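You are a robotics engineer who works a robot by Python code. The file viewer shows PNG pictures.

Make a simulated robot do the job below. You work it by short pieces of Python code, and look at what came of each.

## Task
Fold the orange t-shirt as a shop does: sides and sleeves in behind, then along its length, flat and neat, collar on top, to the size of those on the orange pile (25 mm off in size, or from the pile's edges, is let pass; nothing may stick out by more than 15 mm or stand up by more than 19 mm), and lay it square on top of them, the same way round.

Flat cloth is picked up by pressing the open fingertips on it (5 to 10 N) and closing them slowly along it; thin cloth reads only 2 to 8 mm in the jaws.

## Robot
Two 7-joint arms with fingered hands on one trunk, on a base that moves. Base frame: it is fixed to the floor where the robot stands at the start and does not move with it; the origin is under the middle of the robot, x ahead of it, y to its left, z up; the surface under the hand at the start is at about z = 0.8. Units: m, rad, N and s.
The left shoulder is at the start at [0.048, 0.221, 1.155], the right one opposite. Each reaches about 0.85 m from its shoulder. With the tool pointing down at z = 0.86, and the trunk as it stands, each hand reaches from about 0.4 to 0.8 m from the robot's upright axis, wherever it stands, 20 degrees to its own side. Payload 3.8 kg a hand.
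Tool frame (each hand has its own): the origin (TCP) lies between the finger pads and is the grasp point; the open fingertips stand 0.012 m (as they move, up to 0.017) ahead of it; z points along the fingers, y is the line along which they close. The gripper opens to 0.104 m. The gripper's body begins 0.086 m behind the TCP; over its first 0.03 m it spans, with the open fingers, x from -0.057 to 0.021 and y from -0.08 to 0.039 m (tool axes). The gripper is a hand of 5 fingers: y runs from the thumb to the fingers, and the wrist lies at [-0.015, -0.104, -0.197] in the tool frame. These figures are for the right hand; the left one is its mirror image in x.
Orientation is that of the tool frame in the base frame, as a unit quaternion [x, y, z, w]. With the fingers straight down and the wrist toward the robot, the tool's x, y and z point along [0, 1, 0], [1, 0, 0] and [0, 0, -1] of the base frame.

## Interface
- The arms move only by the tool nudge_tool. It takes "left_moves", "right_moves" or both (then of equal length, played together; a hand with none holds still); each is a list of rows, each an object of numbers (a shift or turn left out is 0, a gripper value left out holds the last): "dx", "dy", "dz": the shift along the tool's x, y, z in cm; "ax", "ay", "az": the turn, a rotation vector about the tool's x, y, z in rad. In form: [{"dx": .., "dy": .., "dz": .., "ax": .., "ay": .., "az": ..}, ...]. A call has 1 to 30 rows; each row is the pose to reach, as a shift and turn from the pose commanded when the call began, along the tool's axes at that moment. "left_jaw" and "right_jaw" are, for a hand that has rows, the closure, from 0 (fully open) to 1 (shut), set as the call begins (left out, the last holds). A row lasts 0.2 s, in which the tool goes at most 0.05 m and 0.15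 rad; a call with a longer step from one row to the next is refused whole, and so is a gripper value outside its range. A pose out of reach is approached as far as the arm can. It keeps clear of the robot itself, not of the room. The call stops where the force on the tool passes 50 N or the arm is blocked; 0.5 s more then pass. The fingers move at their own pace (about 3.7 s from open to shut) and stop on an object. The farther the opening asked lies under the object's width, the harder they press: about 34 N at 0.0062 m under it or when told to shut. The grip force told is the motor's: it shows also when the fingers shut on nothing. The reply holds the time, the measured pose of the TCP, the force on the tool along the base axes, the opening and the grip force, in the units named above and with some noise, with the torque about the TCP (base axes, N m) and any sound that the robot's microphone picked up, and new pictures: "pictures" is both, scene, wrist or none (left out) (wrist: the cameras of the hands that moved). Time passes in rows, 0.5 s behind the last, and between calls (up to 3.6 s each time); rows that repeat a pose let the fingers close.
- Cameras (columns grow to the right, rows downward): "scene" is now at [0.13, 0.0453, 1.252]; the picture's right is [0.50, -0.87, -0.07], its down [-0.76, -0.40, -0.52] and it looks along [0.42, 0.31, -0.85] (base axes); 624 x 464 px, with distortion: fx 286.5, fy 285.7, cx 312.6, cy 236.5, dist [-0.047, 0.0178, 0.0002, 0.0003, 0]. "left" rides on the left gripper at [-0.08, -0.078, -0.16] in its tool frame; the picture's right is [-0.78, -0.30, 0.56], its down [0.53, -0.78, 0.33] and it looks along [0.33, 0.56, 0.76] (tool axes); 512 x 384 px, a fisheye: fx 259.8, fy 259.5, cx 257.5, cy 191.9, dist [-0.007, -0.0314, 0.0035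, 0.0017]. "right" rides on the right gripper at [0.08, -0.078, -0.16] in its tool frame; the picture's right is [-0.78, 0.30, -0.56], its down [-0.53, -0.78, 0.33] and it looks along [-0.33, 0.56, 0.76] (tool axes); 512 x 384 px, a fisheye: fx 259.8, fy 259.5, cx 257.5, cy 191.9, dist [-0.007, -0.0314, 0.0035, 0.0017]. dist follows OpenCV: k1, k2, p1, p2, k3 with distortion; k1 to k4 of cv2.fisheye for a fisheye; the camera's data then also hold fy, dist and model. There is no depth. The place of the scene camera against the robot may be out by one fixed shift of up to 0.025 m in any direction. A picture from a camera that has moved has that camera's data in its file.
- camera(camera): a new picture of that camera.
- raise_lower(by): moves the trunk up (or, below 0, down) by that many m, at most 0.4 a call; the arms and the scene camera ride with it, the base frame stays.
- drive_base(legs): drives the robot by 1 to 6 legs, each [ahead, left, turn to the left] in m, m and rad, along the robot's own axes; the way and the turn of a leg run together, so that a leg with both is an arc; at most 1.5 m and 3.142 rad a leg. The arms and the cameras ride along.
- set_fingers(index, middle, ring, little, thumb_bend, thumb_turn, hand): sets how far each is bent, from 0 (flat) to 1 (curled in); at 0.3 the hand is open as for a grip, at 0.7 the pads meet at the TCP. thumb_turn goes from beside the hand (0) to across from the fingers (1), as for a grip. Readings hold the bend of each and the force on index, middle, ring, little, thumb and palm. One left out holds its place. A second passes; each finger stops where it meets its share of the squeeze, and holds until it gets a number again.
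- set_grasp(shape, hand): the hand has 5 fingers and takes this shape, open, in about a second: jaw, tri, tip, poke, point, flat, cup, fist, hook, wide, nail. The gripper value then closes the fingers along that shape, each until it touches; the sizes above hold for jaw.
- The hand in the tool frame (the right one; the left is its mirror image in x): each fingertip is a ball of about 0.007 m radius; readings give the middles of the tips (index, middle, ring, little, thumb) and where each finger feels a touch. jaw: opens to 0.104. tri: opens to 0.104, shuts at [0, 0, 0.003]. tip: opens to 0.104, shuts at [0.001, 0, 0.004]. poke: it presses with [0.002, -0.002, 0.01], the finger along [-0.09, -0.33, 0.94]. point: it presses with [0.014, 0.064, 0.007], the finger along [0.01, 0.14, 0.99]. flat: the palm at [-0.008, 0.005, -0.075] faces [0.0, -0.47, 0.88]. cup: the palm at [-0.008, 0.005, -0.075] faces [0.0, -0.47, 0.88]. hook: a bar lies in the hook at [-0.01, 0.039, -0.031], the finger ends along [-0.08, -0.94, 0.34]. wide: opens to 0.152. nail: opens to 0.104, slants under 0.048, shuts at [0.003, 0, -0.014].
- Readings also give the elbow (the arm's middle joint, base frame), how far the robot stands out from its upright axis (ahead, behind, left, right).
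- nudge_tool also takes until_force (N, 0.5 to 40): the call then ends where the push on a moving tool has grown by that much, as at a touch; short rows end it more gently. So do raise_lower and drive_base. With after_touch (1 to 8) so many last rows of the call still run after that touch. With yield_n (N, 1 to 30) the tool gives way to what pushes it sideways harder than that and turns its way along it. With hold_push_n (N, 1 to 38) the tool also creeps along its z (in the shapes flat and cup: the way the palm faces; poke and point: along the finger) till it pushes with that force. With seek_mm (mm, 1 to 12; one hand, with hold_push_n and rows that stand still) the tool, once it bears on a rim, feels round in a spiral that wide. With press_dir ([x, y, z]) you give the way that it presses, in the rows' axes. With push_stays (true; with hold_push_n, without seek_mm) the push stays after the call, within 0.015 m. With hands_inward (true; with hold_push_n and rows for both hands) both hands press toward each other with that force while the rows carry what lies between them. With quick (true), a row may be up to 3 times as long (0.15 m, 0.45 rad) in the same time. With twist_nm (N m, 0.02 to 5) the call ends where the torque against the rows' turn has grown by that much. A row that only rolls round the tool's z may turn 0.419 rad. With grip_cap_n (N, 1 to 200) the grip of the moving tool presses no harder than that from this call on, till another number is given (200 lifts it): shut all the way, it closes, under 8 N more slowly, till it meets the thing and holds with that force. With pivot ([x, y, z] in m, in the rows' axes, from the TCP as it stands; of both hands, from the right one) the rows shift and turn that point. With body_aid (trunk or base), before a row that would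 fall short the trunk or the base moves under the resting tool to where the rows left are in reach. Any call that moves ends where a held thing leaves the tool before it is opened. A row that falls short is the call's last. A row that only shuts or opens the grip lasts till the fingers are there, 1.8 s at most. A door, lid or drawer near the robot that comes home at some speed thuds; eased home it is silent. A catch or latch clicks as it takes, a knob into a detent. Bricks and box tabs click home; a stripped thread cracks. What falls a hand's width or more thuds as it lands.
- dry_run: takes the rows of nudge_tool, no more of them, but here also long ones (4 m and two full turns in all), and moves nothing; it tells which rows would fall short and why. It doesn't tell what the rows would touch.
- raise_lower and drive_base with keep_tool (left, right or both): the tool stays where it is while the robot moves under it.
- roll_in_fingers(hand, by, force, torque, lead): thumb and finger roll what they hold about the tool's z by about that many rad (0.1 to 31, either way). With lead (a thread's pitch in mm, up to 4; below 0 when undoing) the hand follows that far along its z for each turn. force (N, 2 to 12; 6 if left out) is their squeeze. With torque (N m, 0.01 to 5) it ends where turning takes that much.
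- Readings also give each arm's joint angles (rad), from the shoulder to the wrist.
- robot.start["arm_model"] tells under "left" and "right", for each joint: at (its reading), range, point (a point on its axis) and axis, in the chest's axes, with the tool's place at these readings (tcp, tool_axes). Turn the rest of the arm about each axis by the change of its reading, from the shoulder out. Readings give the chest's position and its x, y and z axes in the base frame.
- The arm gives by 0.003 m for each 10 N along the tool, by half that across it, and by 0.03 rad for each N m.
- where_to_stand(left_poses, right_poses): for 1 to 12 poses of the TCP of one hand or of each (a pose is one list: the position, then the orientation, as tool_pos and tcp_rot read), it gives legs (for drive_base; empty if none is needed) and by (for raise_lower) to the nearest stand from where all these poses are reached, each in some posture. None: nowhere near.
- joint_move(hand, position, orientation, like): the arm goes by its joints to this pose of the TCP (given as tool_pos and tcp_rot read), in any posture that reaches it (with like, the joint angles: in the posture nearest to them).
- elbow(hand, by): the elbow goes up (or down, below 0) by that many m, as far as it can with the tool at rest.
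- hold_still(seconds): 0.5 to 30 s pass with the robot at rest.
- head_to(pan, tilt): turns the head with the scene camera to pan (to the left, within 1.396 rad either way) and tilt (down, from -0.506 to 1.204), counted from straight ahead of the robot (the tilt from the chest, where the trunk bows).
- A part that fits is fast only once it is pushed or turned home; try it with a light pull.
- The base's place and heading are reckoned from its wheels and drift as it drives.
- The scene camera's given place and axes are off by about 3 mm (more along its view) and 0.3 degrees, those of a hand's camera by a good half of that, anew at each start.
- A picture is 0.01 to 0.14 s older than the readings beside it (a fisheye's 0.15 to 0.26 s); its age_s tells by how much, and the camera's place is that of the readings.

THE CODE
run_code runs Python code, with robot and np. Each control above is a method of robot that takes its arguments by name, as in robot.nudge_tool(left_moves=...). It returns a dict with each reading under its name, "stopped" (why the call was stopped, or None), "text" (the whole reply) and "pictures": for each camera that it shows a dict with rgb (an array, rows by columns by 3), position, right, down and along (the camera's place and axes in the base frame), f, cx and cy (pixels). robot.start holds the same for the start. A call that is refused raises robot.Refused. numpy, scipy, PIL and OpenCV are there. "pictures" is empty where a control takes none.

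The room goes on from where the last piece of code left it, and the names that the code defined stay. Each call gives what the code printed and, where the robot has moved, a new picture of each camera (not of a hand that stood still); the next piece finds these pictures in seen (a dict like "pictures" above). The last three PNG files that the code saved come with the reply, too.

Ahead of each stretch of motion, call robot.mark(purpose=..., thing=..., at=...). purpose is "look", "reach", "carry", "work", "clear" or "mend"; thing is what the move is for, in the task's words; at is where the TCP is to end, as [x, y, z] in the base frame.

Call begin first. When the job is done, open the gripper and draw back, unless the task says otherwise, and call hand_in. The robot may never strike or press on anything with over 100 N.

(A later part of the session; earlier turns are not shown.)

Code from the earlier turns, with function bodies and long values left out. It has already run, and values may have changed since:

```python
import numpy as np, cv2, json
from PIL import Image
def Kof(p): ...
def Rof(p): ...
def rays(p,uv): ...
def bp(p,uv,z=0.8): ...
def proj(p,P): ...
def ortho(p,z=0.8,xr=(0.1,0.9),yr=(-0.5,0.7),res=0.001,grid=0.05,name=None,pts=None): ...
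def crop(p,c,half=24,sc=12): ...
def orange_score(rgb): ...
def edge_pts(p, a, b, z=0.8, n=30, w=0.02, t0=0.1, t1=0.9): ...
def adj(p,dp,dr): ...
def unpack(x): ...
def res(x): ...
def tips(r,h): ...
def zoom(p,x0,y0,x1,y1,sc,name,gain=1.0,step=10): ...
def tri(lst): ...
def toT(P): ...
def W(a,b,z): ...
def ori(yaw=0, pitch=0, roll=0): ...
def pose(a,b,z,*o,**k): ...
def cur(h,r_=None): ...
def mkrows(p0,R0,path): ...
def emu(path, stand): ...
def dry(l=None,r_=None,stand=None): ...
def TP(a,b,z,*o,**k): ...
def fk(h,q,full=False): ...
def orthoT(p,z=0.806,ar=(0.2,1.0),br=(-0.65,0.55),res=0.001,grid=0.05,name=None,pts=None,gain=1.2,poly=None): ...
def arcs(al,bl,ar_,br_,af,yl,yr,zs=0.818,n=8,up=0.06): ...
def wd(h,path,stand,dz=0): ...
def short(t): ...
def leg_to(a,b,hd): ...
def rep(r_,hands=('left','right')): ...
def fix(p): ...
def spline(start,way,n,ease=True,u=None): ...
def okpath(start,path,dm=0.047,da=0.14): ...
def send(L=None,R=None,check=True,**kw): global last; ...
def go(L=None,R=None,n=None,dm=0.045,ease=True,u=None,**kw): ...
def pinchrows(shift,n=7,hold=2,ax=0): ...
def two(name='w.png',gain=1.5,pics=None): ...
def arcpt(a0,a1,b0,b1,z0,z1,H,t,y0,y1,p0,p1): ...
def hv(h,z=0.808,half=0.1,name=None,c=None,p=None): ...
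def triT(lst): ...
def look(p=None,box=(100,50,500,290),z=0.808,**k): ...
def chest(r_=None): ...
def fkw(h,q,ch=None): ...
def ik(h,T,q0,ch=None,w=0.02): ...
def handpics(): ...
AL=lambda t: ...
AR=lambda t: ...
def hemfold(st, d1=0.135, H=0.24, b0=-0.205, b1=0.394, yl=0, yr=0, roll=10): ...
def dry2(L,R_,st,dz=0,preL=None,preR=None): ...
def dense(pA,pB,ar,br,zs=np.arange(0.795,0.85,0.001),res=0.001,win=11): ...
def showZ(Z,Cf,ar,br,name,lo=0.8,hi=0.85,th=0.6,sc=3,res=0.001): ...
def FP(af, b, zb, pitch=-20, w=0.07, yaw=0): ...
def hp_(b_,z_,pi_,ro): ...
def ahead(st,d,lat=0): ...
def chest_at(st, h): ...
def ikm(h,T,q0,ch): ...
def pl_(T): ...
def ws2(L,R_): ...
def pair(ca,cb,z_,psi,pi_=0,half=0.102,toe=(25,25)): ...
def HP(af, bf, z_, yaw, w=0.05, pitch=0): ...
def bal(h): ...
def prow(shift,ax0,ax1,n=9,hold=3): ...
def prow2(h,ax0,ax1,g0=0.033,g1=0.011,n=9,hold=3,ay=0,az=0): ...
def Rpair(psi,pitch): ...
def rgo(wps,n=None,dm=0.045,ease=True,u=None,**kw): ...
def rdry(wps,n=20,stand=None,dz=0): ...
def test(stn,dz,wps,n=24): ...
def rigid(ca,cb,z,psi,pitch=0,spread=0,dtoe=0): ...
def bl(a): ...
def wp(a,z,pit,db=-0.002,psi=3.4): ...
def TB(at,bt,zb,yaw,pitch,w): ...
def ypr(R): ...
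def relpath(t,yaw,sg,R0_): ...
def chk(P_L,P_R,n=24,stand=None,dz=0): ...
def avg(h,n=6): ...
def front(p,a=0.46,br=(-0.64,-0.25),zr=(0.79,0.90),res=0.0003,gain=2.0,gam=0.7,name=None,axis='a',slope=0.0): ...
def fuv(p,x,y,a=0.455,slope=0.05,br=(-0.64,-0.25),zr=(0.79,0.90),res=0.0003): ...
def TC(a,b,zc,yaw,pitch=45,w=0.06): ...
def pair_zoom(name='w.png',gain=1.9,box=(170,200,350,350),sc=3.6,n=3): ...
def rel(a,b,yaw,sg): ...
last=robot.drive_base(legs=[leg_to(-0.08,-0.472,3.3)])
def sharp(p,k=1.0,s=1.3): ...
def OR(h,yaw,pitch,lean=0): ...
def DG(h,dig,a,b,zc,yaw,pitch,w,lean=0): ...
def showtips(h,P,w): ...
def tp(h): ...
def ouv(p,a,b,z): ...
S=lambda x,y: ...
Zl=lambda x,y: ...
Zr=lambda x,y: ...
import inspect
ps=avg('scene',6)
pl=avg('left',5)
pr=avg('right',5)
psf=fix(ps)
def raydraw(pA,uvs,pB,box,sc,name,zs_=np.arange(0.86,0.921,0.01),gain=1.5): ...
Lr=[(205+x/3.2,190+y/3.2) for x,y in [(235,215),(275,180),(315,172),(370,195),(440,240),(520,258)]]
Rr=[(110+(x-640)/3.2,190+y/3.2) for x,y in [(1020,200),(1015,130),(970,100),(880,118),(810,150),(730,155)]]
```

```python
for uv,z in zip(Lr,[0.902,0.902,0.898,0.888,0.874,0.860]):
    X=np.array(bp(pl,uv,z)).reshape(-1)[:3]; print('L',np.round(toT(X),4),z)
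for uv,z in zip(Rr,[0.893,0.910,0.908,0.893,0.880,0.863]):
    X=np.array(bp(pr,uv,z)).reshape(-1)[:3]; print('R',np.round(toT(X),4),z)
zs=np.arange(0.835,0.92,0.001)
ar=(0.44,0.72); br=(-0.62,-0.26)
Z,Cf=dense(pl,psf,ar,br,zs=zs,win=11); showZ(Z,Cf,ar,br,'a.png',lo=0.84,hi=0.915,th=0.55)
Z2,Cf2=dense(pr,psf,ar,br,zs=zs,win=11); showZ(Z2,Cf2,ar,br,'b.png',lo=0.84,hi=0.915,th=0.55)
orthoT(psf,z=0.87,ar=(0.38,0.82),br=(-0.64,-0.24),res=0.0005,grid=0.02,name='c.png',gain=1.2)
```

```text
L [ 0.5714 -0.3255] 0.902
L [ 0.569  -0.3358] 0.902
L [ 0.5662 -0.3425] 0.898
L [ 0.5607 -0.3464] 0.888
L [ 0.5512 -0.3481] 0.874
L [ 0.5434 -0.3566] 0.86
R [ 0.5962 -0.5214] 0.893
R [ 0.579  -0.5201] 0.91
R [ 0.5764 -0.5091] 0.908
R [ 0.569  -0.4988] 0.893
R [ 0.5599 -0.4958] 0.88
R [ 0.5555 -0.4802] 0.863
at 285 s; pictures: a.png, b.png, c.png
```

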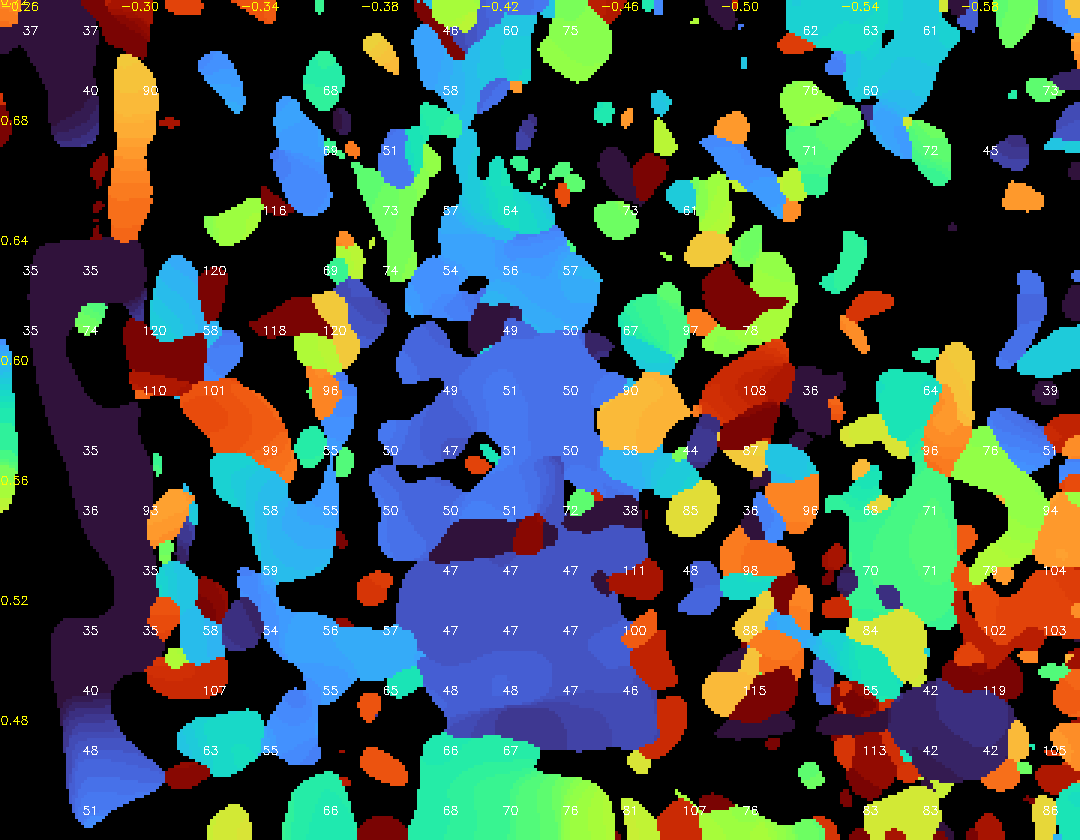

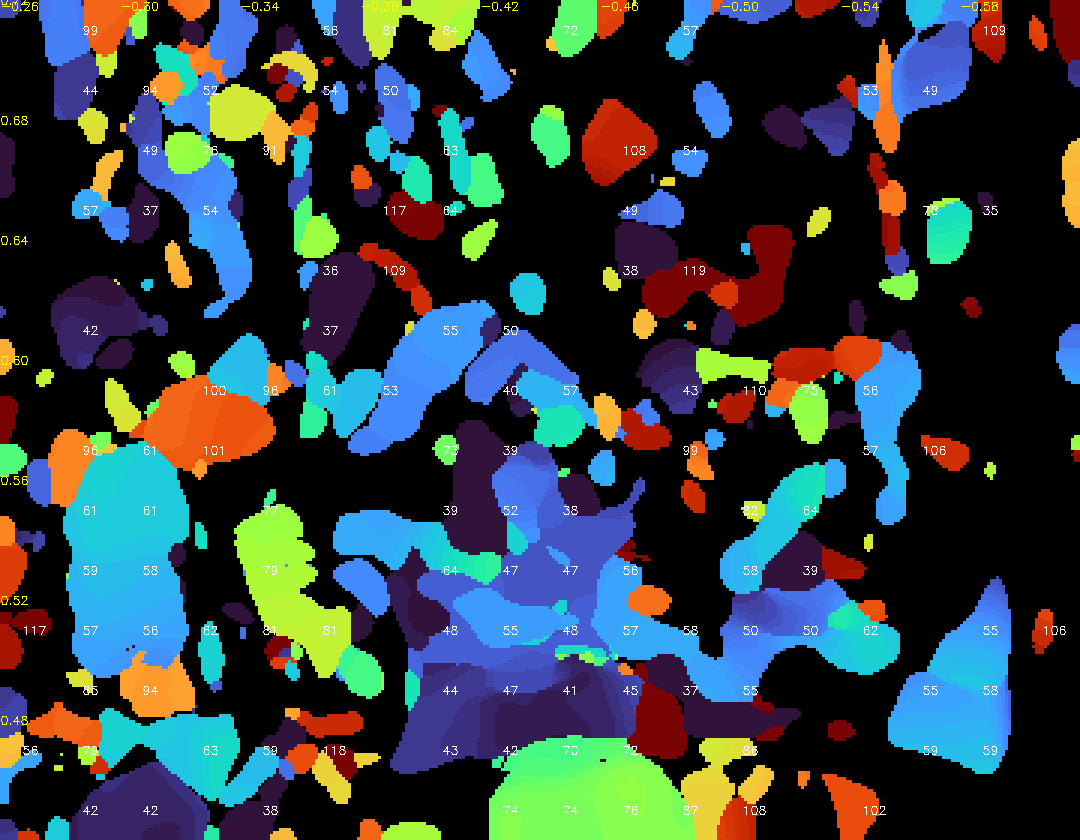

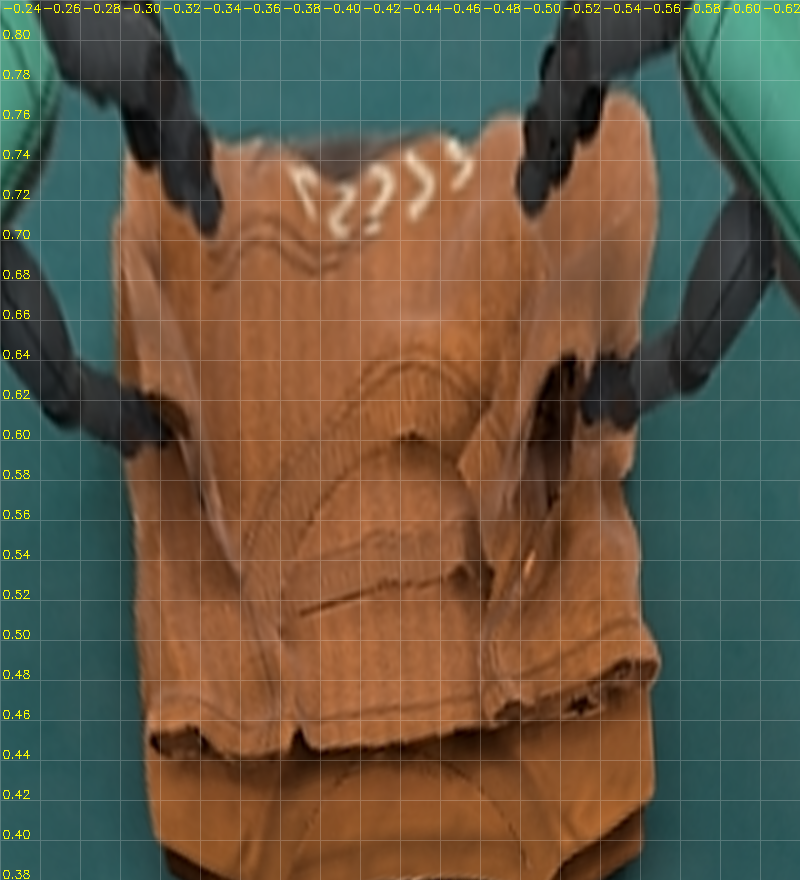

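```python
def onb(p,uv,b):
    C=np.array(p['position']); X=np.array(bp(p,uv,0.8)).reshape(-1)[:3]
    c=np.r_[toT(C),C[2]]; x=np.r_[toT(X),X[2]]
    t=(b-c[1])/(x[1]-c[1]); return (c+t*(x-c)).round(4)
for uv in [(383,118),(375,120),(365,126),(355,135),(345,144),(335,155)]: print('R ridge',onb(pl,uv,-0.515))
for uv in [(126.5,116),(135,119),(142,124),(150,132),(160,142),(170,150),(180,158)]: print('L ridge',onb(pr,uv,-0.33))
for yl,yr,pt in [(-45,51,45),(-50,55,25),(-55,60,15),(-60,65,10),(-45,51,15),(-70,75,15)]:
    PL=TC(0.592,-0.322,0.882,yl,pt,0.06); PR=TC(0.603,-0.535,0.882,yr,pt,0.06)
    a={'left_moves':mkrows(*cur('left'),spline(cur('left'),[PL],8,True,None)),'right_moves':mkrows(*cur('right'),spline(cur('right'),[PR],8,True,None))}
    print(yl,yr,pt,robot.dry_run(**a)['text'][:300])
    showtips('left',PL,0.06); showtips('right',PR,0.06)
```

```text
R ridge [ 0.5803 -0.515   0.9117]
R ridge [ 0.5911 -0.515   0.9135]
R ridge [ 0.6078 -0.515   0.9121]
R ridge [ 0.6282 -0.515   0.9074]
R ridge [ 0.6504 -0.515   0.9022]
R ridge [ 0.677  -0.515   0.8938]
L ridge [ 0.5724 -0.33    0.9057]
L ridge [ 0.5842 -0.33    0.907 ]
L ridge [ 0.596  -0.33    0.9055]
L ridge [ 0.6118 -0.33    0.9011]
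L ridge [ 0.6327 -0.33    0.8952]
L ridge [ 0.6535 -0.33    0.8912]
L ridge [ 0.6759 -0.33    0.8869]
-45 51 45 every row is in reach
left fingertips at the last pose, as now bent (base frame): [[0.695, -0.18, 0.929], [0.703, -0.165, 0.929], [0.71, -0.15, 0.933], [0.711, -0.133, 0.942], [0.661, -0.154, 0.888]]
right fingertips at the last pose, as now bent (base frame): [[0.738, -0.307, 0.929], [0.754, -0.314
  i [ 0.6258 -0.3642  0.9343]  m [ 0.6378 -0.3522  0.9343]  r [ 0.6478 -0.3382  0.9372]  t [ 0.592 -0.322  0.882]  wrist [ 0.4694 -0.1781  0.9764]  cam [ 0.4337 -0.2768  0.9686]
  i [ 0.6322 -0.4895  0.9343]  m [ 0.6454 -0.5002  0.9343]  r [ 0.6568 -0.5131  0.9372]  t [ 0.603 -0.535  0.882]  wrist [ 0.4961 -0.6909  0.9764]  cam [ 0.4503 -0.5965  0.9686]
-50 55 25 every row is in reach
left fingertips at the last pose, as now bent (base frame): [[0.703, -0.191, 0.91], [0.713, -0.177, 0.91], [0.722, -0.162, 0.914], [0.727, -0.148, 0.926], [0.662, -0.155, 0.886]]
right fingertips at the last pose, as now bent (base frame): [[0.739, -0.294, 0.91], [0.755, -0.3, 
  i [ 0.6314 -0.3783  0.9128]  m [ 0.6444 -0.3673  0.9128]  r [ 0.6563 -0.3551  0.9164]  t [ 0.592 -0.322  0.882]  wrist [ 0.5104 -0.2014  1.0352]  cam [ 0.4628 -0.2925  1.0126]
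  i [ 0.6373 -0.4755  0.9128]  m [ 0.6512 -0.4853  0.9128]  r [ 0.6642 -0.4964  0.9164]  t [ 0.603 -0.535  0.882]  wrist [ 0.5322 -0.6622  1.0352]  cam [ 0.4769 -0.5756  1.0126]
-55 60 15 every row is in reach
left fingertips at the last pose, as now bent (base frame): [[0.702, -0.197, 0.899], [0.713, -0.184, 0.899], [0.724, -0.171, 0.903], [0.733, -0.159, 0.915], [0.662, -0.156, 0.885]]
right fingertips at the last pose, as now bent (base frame): [[0.735, -0.289, 0.899], [0.751, -0.
  i [ 0.6288 -0.385   0.9004]  m [ 0.6427 -0.3752  0.9004]  r [ 0.656  -0.3646  0.9043]  t [ 0.592 -0.322  0.882]  wrist [ 0.5378 -0.2184  1.058 ]  cam [ 0.4798 -0.3013  1.029 ]
  i [ 0.6342 -0.469   0.9004]  m [ 0.6489 -0.4775  0.9004]  r [ 0.6631 -0.4869  0.9043]  t [ 0.603 -0.535  0.882]  wrist [ 0.558 -0.643  1.058]  cam [ 0.4931 -0.5654  1.029 ]
-60 65 10 every row is in reach
left fingertips at the last pose, as now bent (base frame): [[0.699, -0.202, 0.893], [0.711, -0.189, 0.893], [0.723, -0.178, 0.897], [0.734, -0.167, 0.91], [0.662, -0.156, 0.884]]
right fingertips at the last pose, as now bent (base frame): [[0.729, -0.287, 0.893], [0.746, -0.2
  i [ 0.6238 -0.3891  0.894 ]  m [ 0.6385 -0.3806  0.894 ]  r [ 0.6529 -0.3715  0.898 ]  t [ 0.592 -0.322  0.882]  wrist [ 0.5549 -0.2277  1.0674]  cam [ 0.4886 -0.3029  1.0355]
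  i [ 0.6289 -0.4654  0.894 ]  m [ 0.6443 -0.4726  0.894 ]  r [ 0.6594 -0.4804  0.898 ]  t [ 0.603 -0.535  0.882]  wrist [ 0.5742 -0.6322  1.0674]  cam [ 0.5017 -0.563   1.0355]
-45 51 15 every row is in reach
left fingertips at the last pose, as now bent (base frame): [[0.71, -0.188, 0.899], [0.718, -0.174, 0.899], [0.726, -0.159, 0.903], [0.733, -0.145, 0.915], [0.663, -0.155, 0.885]]
right fingertips at the last pose, as now bent (base frame): [[0.745, -0.292, 0.899], [0.76, -0.29
  i [ 0.6392 -0.3777  0.9004]  m [ 0.6512 -0.3656  0.9004]  r [ 0.6625 -0.3529  0.9043]  t [ 0.592 -0.322  0.882]  wrist [ 0.5206 -0.2294  1.058 ]  cam [ 0.4779 -0.3211  1.029 ]
  i [ 0.6441 -0.4747  0.9004]  m [ 0.6573 -0.4854  0.9004]  r [ 0.6699 -0.4969  0.9043]  t [ 0.603 -0.535  0.882]  wrist [ 0.5417 -0.6346  1.058 ]  cam [ 0.4897 -0.5478  1.029 ]
-70 75 15 every row is in reach
left fingertips at the last pose, as now bent (base frame): [[0.689, -0.207, 0.899], [0.703, -0.198, 0.899], [0.717, -0.188, 0.903], [0.728, -0.178, 0.915], [0.661, -0.157, 0.885]]
right fingertips at the last pose, as now bent (base frame): [[0.718, -0.289, 0.899], [0.735, -0.
  i [ 0.6112 -0.3924  0.9004]  m [ 0.6272 -0.3866  0.9004]  r [ 0.6428 -0.3798  0.9043]  t [ 0.592 -0.322  0.882]  wrist [ 0.5664 -0.2079  1.058 ]  cam [ 0.489 -0.273  1.029]
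  i [ 0.616  -0.4632  0.9004]  m [ 0.6324 -0.4676  0.9004]  r [ 0.6486 -0.473   0.9043]  t [ 0.603 -0.535  0.882]  wrist [ 0.5875 -0.6509  1.058 ]  cam [ 0.5047 -0.5928  1.029 ]
at 285 s; pictures: scene
```

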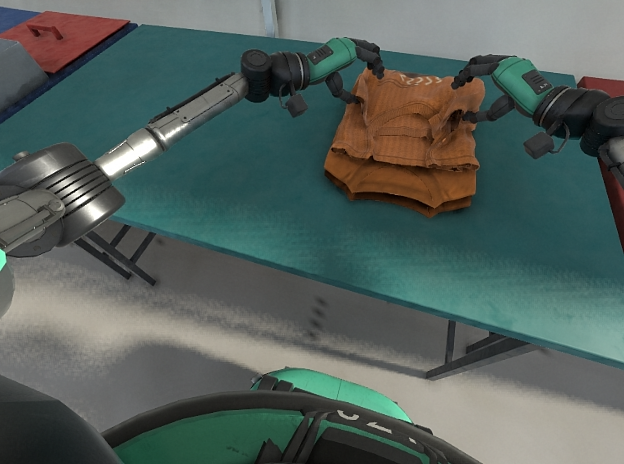

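```python
wl=last['left_gripper_width']; wr=last['right_gripper_width']
PL=TC(0.590,-0.323,0.884,-62,18,wl); PR=TC(0.602,-0.536,0.885,67,18,wr)
robot.mark(purpose='reach',thing='shoulder corners of the orange t-shirt',at=[float(x) for x in PL[0]])
n=7
Ls=[];Rs=[]
for i in range(1,n+1):
    s=0.5-0.5*np.cos(np.pi*i/n)
    Ls.append(TC(0.5914+(0.590-0.5914)*s,-0.3242+0.0012*s,0.882+0.002*s,-45-17*s,45-27*s,wl))
    Rs.append(TC(0.605-0.003*s,-0.537+0.001*s,0.8805+0.0045*s,51+16*s,45-27*s,wr))
send(Ls,Rs)
tp('left');tp('right')
pair_zoom(name='w.png',box=(130,160,330,350),gain=1.6,sc=3.2,n=4)
ps=avg('scene',4); zoom(ps,300,50,540,220,5,'s.png',gain=1.2)
```

```text
t 287.0 stopped None base [-0.078 -0.471] 3.5 chest [0.0654, -0.4724, 1.1502]
left T [ 0.6025 -0.3473  0.8967] F [0.3, 0.5, -0.2] w 0.0456 gf 0.1 ff [0.1, 0.0, 0.0, 0.0, 0.1, 0.0] q [1.377, 0.452, -1.155, 0.869, 1.96, -0.951, -1.054]
right T [ 0.6127 -0.5105  0.8975] F [0.5, -0.3, -0.3] w 0.0444 gf 0.2 ff [0.0, 0.0, 0.1, 0.1, 0.0, 0.1] q [1.237, 0.386, -0.831, 0.913, -1.51, 1.037, 2.185]
["left joints allow a turn about the tool's z of: [0.175, -0.524]", "right joints allow a turn about the tool's z of: [0.524, -0.349]", 'stops so far: 1']
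left index [ 0.6108 -0.3754  0.9019] mid [ 0.6265 -0.3679  0.9017] thumb [ 0.5894 -0.3231  0.8849]
right index [ 0.6188 -0.4811  0.903 ] mid [ 0.6342 -0.4883  0.9025] thumb [ 0.602  -0.5373  0.8852]
at 287 s; pictures: scene, right, left, w.png, s.png
```

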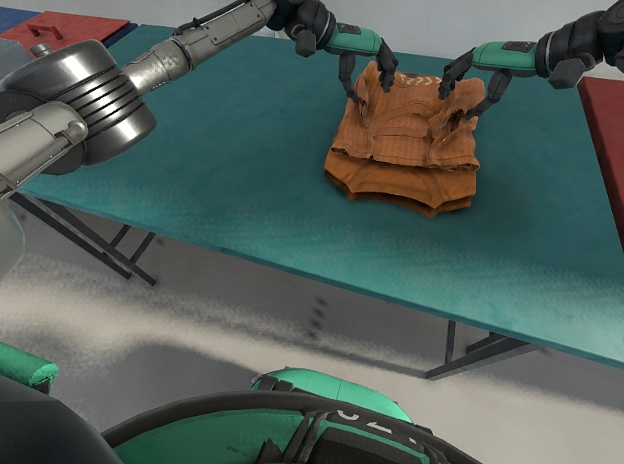

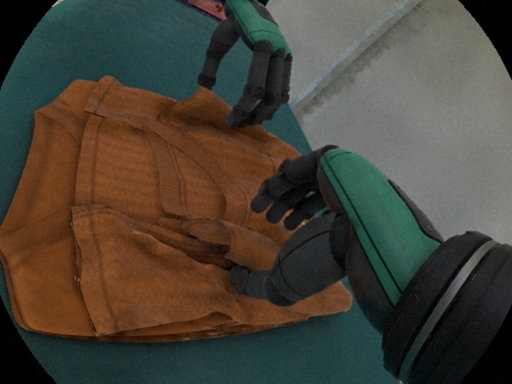

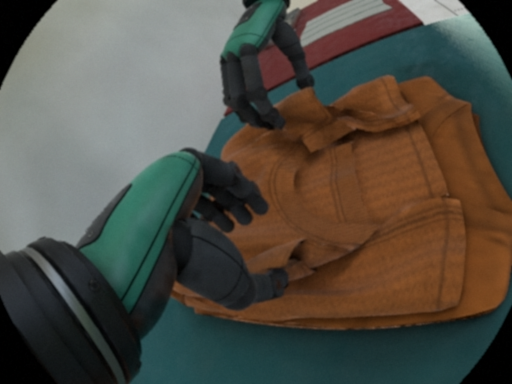

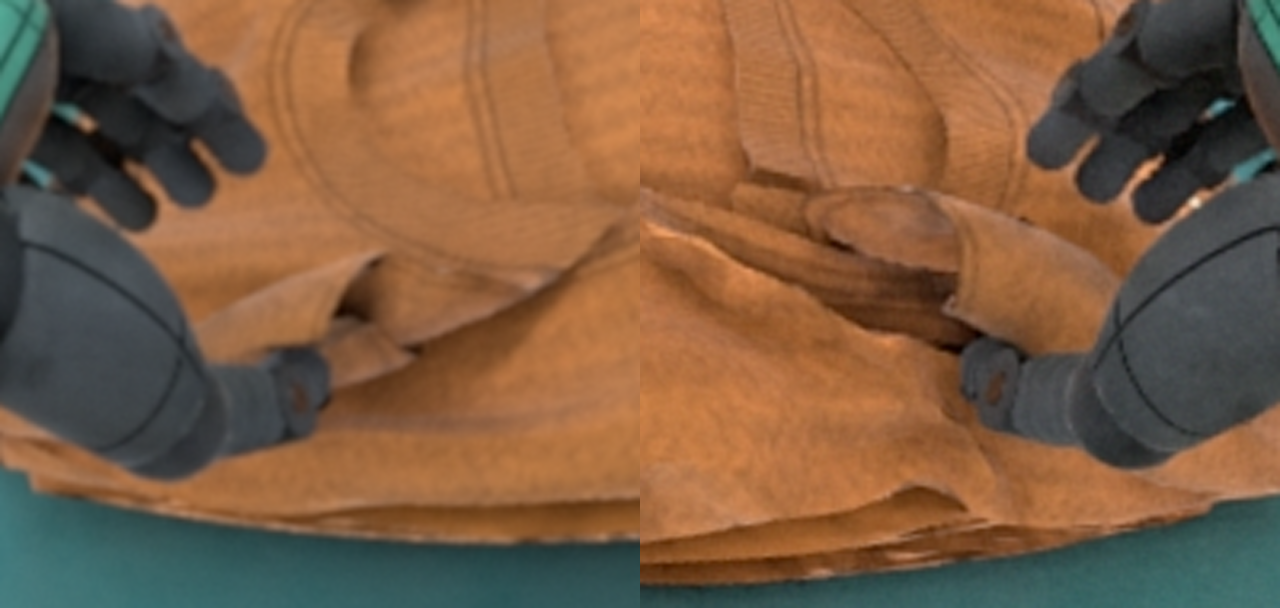

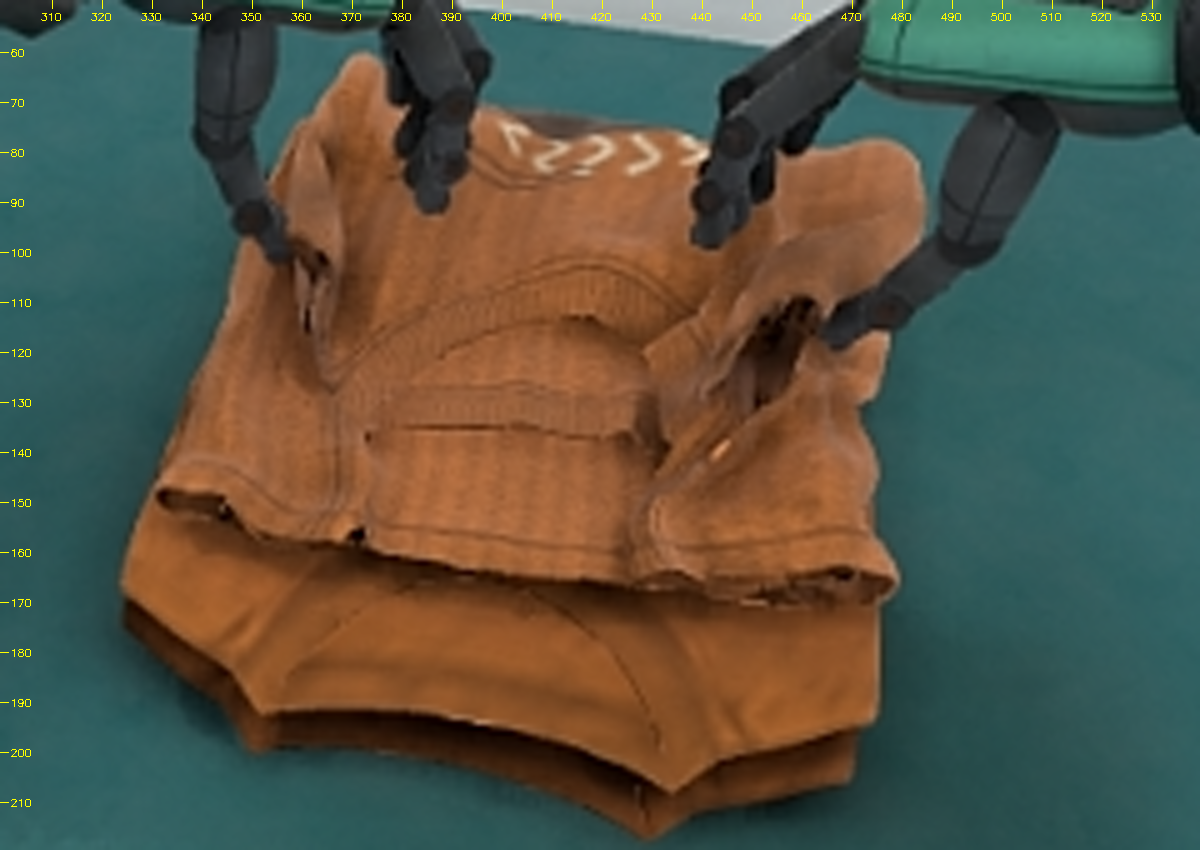

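```python
robot.mark(purpose='work',thing='shoulder corners of the orange t-shirt',at=[float(x) for x in W(0.60,-0.333,0.889)])
wl=last['left_gripper_width']; wr=last['right_gripper_width']
Ls=[];Rs=[]
for i in range(10):
    s=min(1,(i+1)/3)
    w1=max(0.003,wl-0.0056*(i+1.2)); w2=max(0.003,wr-0.0056*(i+1.2))
    Ls.append(TC(0.5894+0.009*s,-0.323-0.002*s,0.885+0.002*s,-62,18-5*s,w1))
    Rs.append(TC(0.602+0.010*s,-0.537+0.004*s,0.885+0.005*s,67,18-5*s,w2))
send(Ls,Rs,left_jaw=1.0,right_jaw=1.0)
tp('left');tp('right')
print(last['left_fingertips'],last['right_fingertips'])
pair_zoom(name='w.png',box=(130,160,330,350),gain=1.6,sc=3.2,n=4)
ps=avg('scene',4); zoom(ps,300,50,540,220,5,'s.png',gain=1.2)
```

```text
t 289.4 stopped None base [-0.078 -0.471] 3.5 chest [0.0655, -0.4724, 1.1502]
left T [ 0.6024 -0.3327  0.8913] F [0.3, 0.3, -0.8] w 0.0 gf 21.5 ff [0.1, 0.0, 0.0, 0.1, 0.1, 0.1] q [1.415, 0.429, -1.185, 0.806, 1.92, -1.012, -1.038]
right T [ 0.6148 -0.5255  0.8945] F [0.2, -0.1, -0.1] w 0.0 gf 23.8 ff [0.1, 0.0, 0.0, 0.0, 0.1, 0.1] q [1.288, 0.377, -0.871, 0.859, -1.545, 1.089, 2.201]
["left joints allow a turn about the tool's z of: [0.175, -2.618]", "right joints allow a turn about the tool's z of: [0.524, -0.175]", 'stops so far: 1']
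left index [ 0.5988 -0.3407  0.8878] mid [ 0.6132 -0.3306  0.8857] thumb [ 0.5969 -0.3228  0.8853]
right index [ 0.6116 -0.5165  0.8906] mid [ 0.6272 -0.5248  0.8888] thumb [ 0.6111 -0.537   0.8872]
[[-0.007, 0.0045, 0.0046], [0.0105, 0.0019, 0.0062], [0.0279, -0.0009, 0.0009], [0.0414, 0.0017, -0.0123], [-0.0003, -0.0124, 0.0033]] [[0.0065, 0.006, 0.0054], [-0.0111, 0.004, 0.0068], [-0.0277, 0.0003, 0.001], [-0.0421, 0.0011, -0.0122], [-0.0011, -0.0134, 0.0044]]
at 290 s; pictures: scene, right, left, w.png, s.png
```

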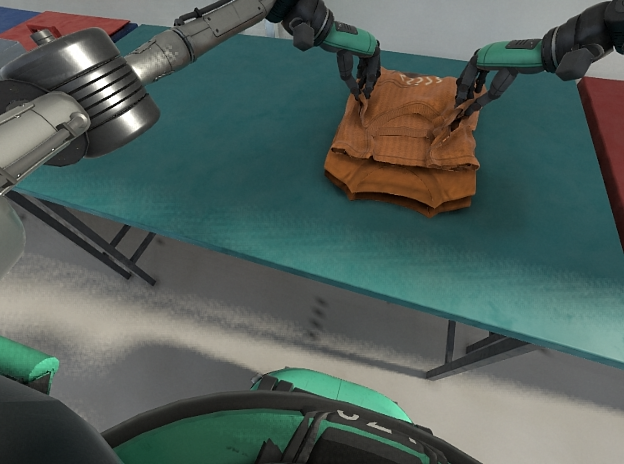

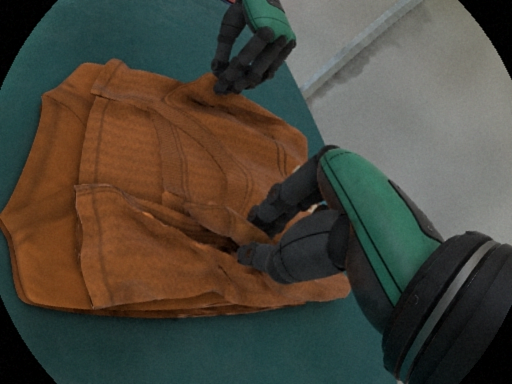

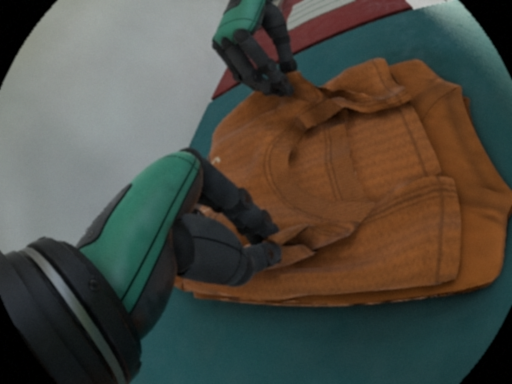

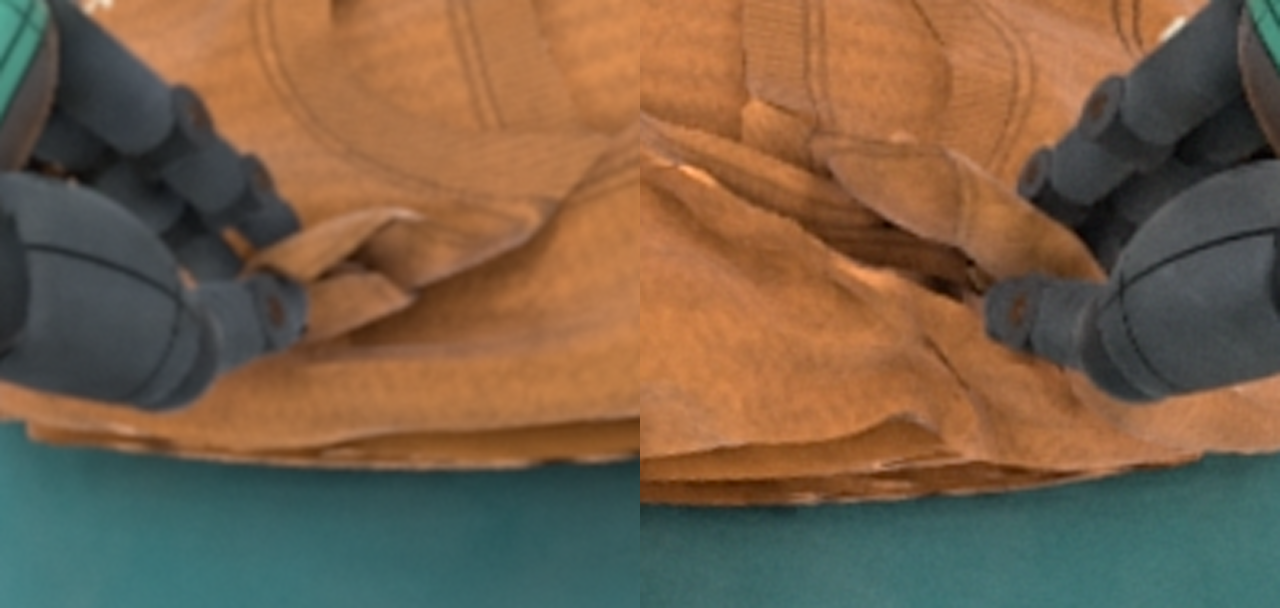

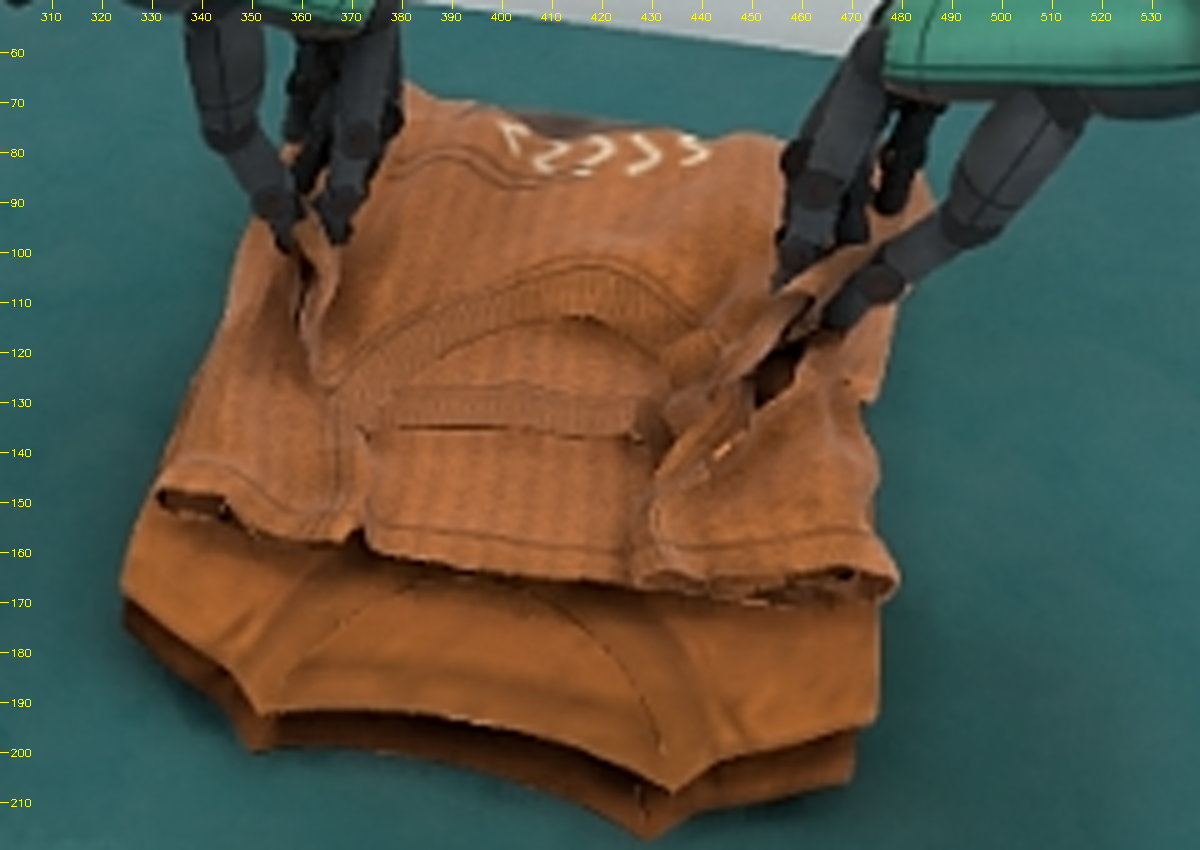

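```python
L1=[TP(0.592,-0.332,0.915,-62,20),TP(0.548,-0.326,0.928,-62,33)]
R1=[TP(0.606,-0.528,0.918,67,20),TP(0.570,-0.548,0.928,67,33)]
L2=TP(0.463,-0.326,0.878,-62,45); R2=TP(0.493,-0.56,0.878,67,45)
a={'left_moves':mkrows(*cur('left'),spline(cur('left'),L1+[L2],16,True,None)),'right_moves':mkrows(*cur('right'),spline(cur('right'),R1+[R2],16,True,None))}
t=robot.dry_run(**a)['text']; print(t[:300])
if 'every row is in reach' in t:
    robot.mark(purpose='work',thing='front half of the orange t-shirt',at=[float(x) for x in L2[0]])
    go(L1,R1,n=10)
    tp('left');tp('right')
    print(last['left_fingertips'],last['right_fingertips'])
    pair_zoom(name='w.png',box=(130,160,330,350),gain=1.6,sc=3.2,n=4)
    ps=avg('scene',4); zoom(ps,300,50,540,220,5,'s.png',gain=1.2)
```

```text
every row is in reach
left fingertips at the last pose, as now bent (base frame): [[0.533, -0.2, 0.879], [0.542, -0.19, 0.877], [0.554, -0.17, 0.877], [0.559, -0.156, 0.889], [0.53, -0.187, 0.869]]
right fingertips at the last pose, as now bent (base frame): [[0.62, -0.399, 0.88], [0.635, -0.402, 0.
t 292.7 stopped None base [-0.078 -0.471] 3.5 chest [0.0659, -0.4724, 1.1496]
left T [ 0.5485 -0.3265  0.9285] F [0.3, 0.0, -0.8] w 0.0 gf 23.5 ff [0.0, 0.0, 0.0, 0.0, 0.0, 0.0] q [1.141, 0.749, -0.981, 1.304, 2.162, -0.813, -1.143]
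right T [ 0.571  -0.5486  0.9283] F [0.5, -0.2, -0.6] w 0.0 gf 24.3 ff [0.0, 0.0, 0.0, 0.0, 0.0, 0.0] q [0.963, 0.6, -0.609, 1.283, -1.328, 0.97, 2.114]
["left joints allow a turn about the tool's z of: [1.047, -0.349]", "right joints allow a turn about the tool's z of: [0.524, -1.047]", 'stops so far: 1']
left index [ 0.5443 -0.3355  0.9269] mid [ 0.5565 -0.329   0.9258] thumb [ 0.5443 -0.3215  0.9202]
right index [ 0.5671 -0.5378  0.9283] mid [ 0.5796 -0.5439  0.9261] thumb [ 0.5672 -0.5555  0.9181]
[[-0.0079, 0.0041, 0.0046], [0.0059, 0.0035, 0.0055], [0.0279, -0.0009, 0.0009], [0.0414, 0.0017, -0.0123], [-0.0013, -0.0099, 0.0034]] [[0.0078, 0.007, 0.0046], [-0.0061, 0.0052, 0.006], [-0.0278, 0.0018, 0.0005], [-0.0421, 0.0011, -0.0122], [0.0008, -0.0122, 0.0043]]
at 293 s; pictures: scene, right, left, w.png, s.png
```

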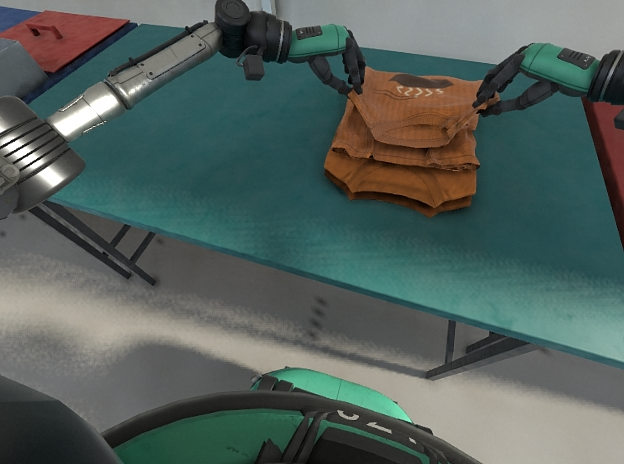

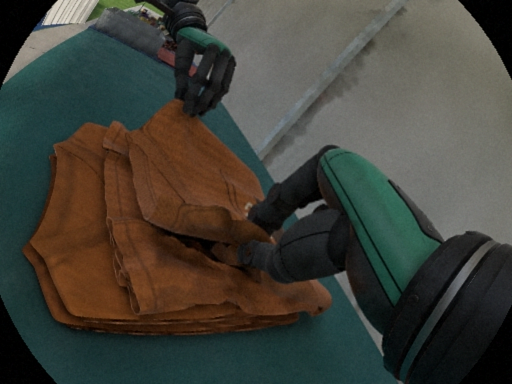

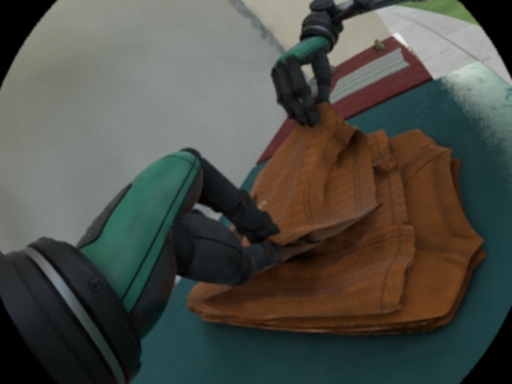

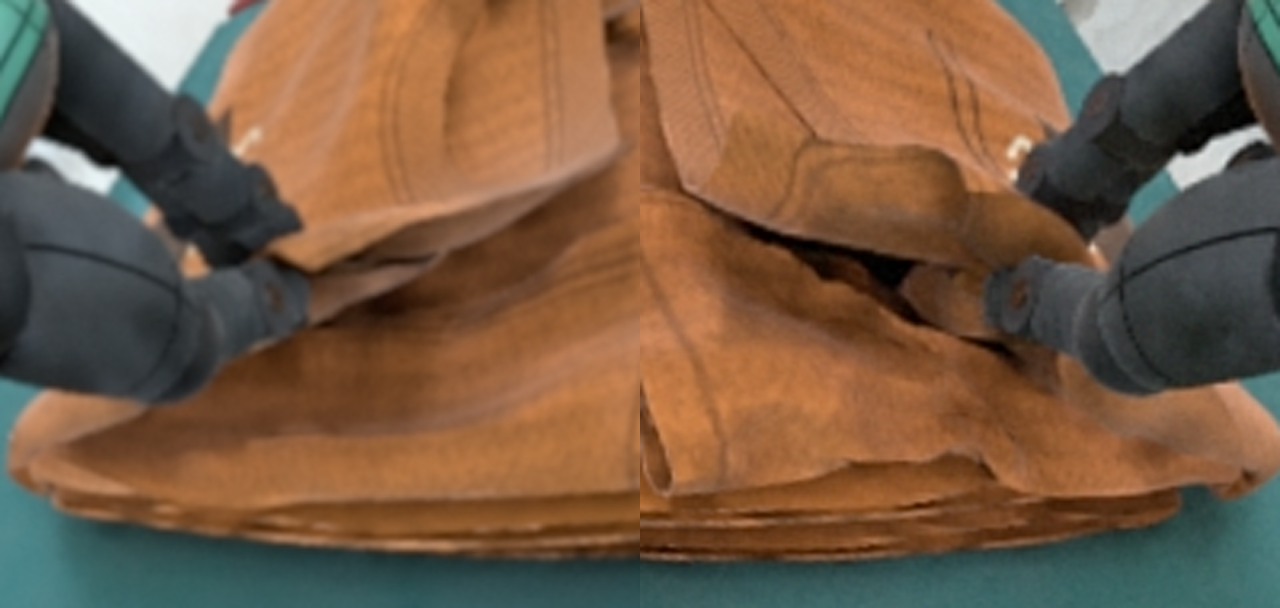

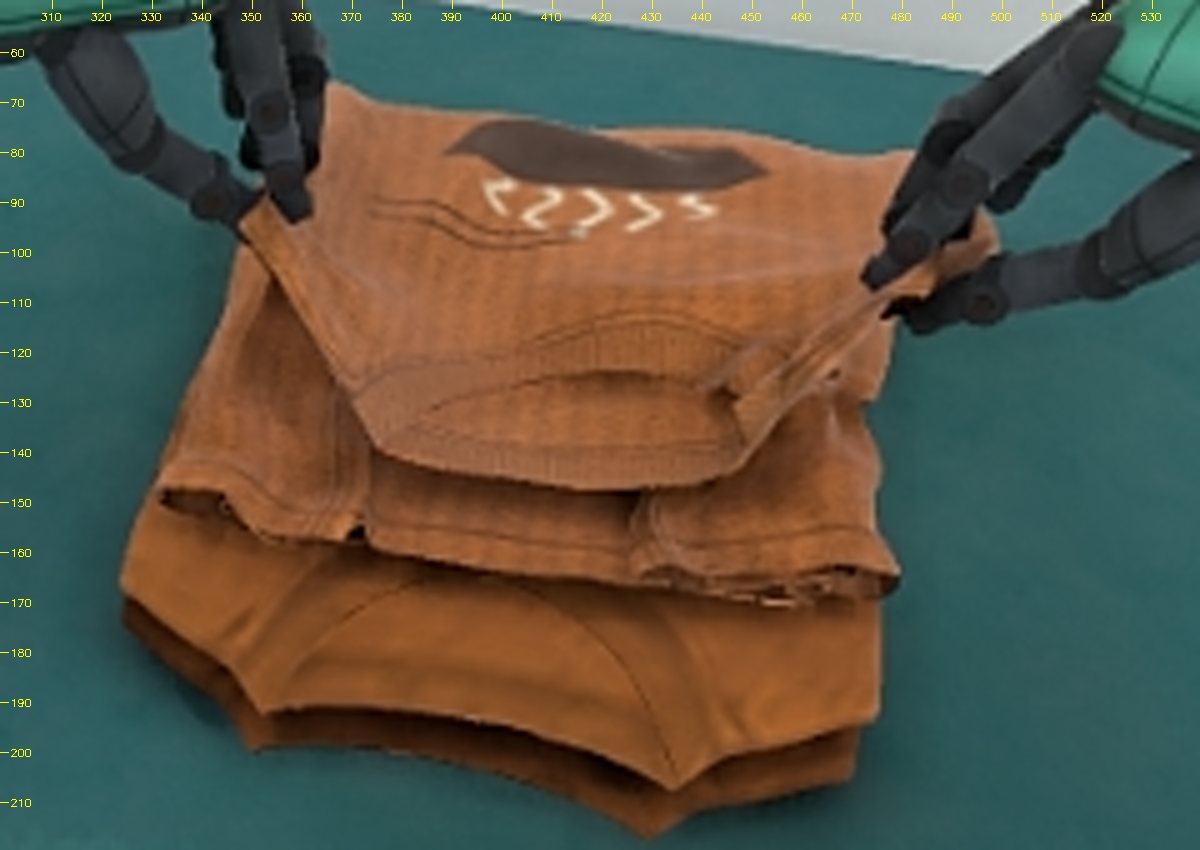

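```python
pl=avg('left',5); pr=avg('right',5); psf=fix(avg('scene',5))
zoom(pl,240,80,420,290,5,'a.png',gain=1.6)
zoom(pr,100,80,280,290,5,'b.png',gain=1.6)
zoom(psf,330,70,510,170,7,'c.png',gain=1.2)
```

```text
at 293 s; pictures: a.png, b.png, c.png
```

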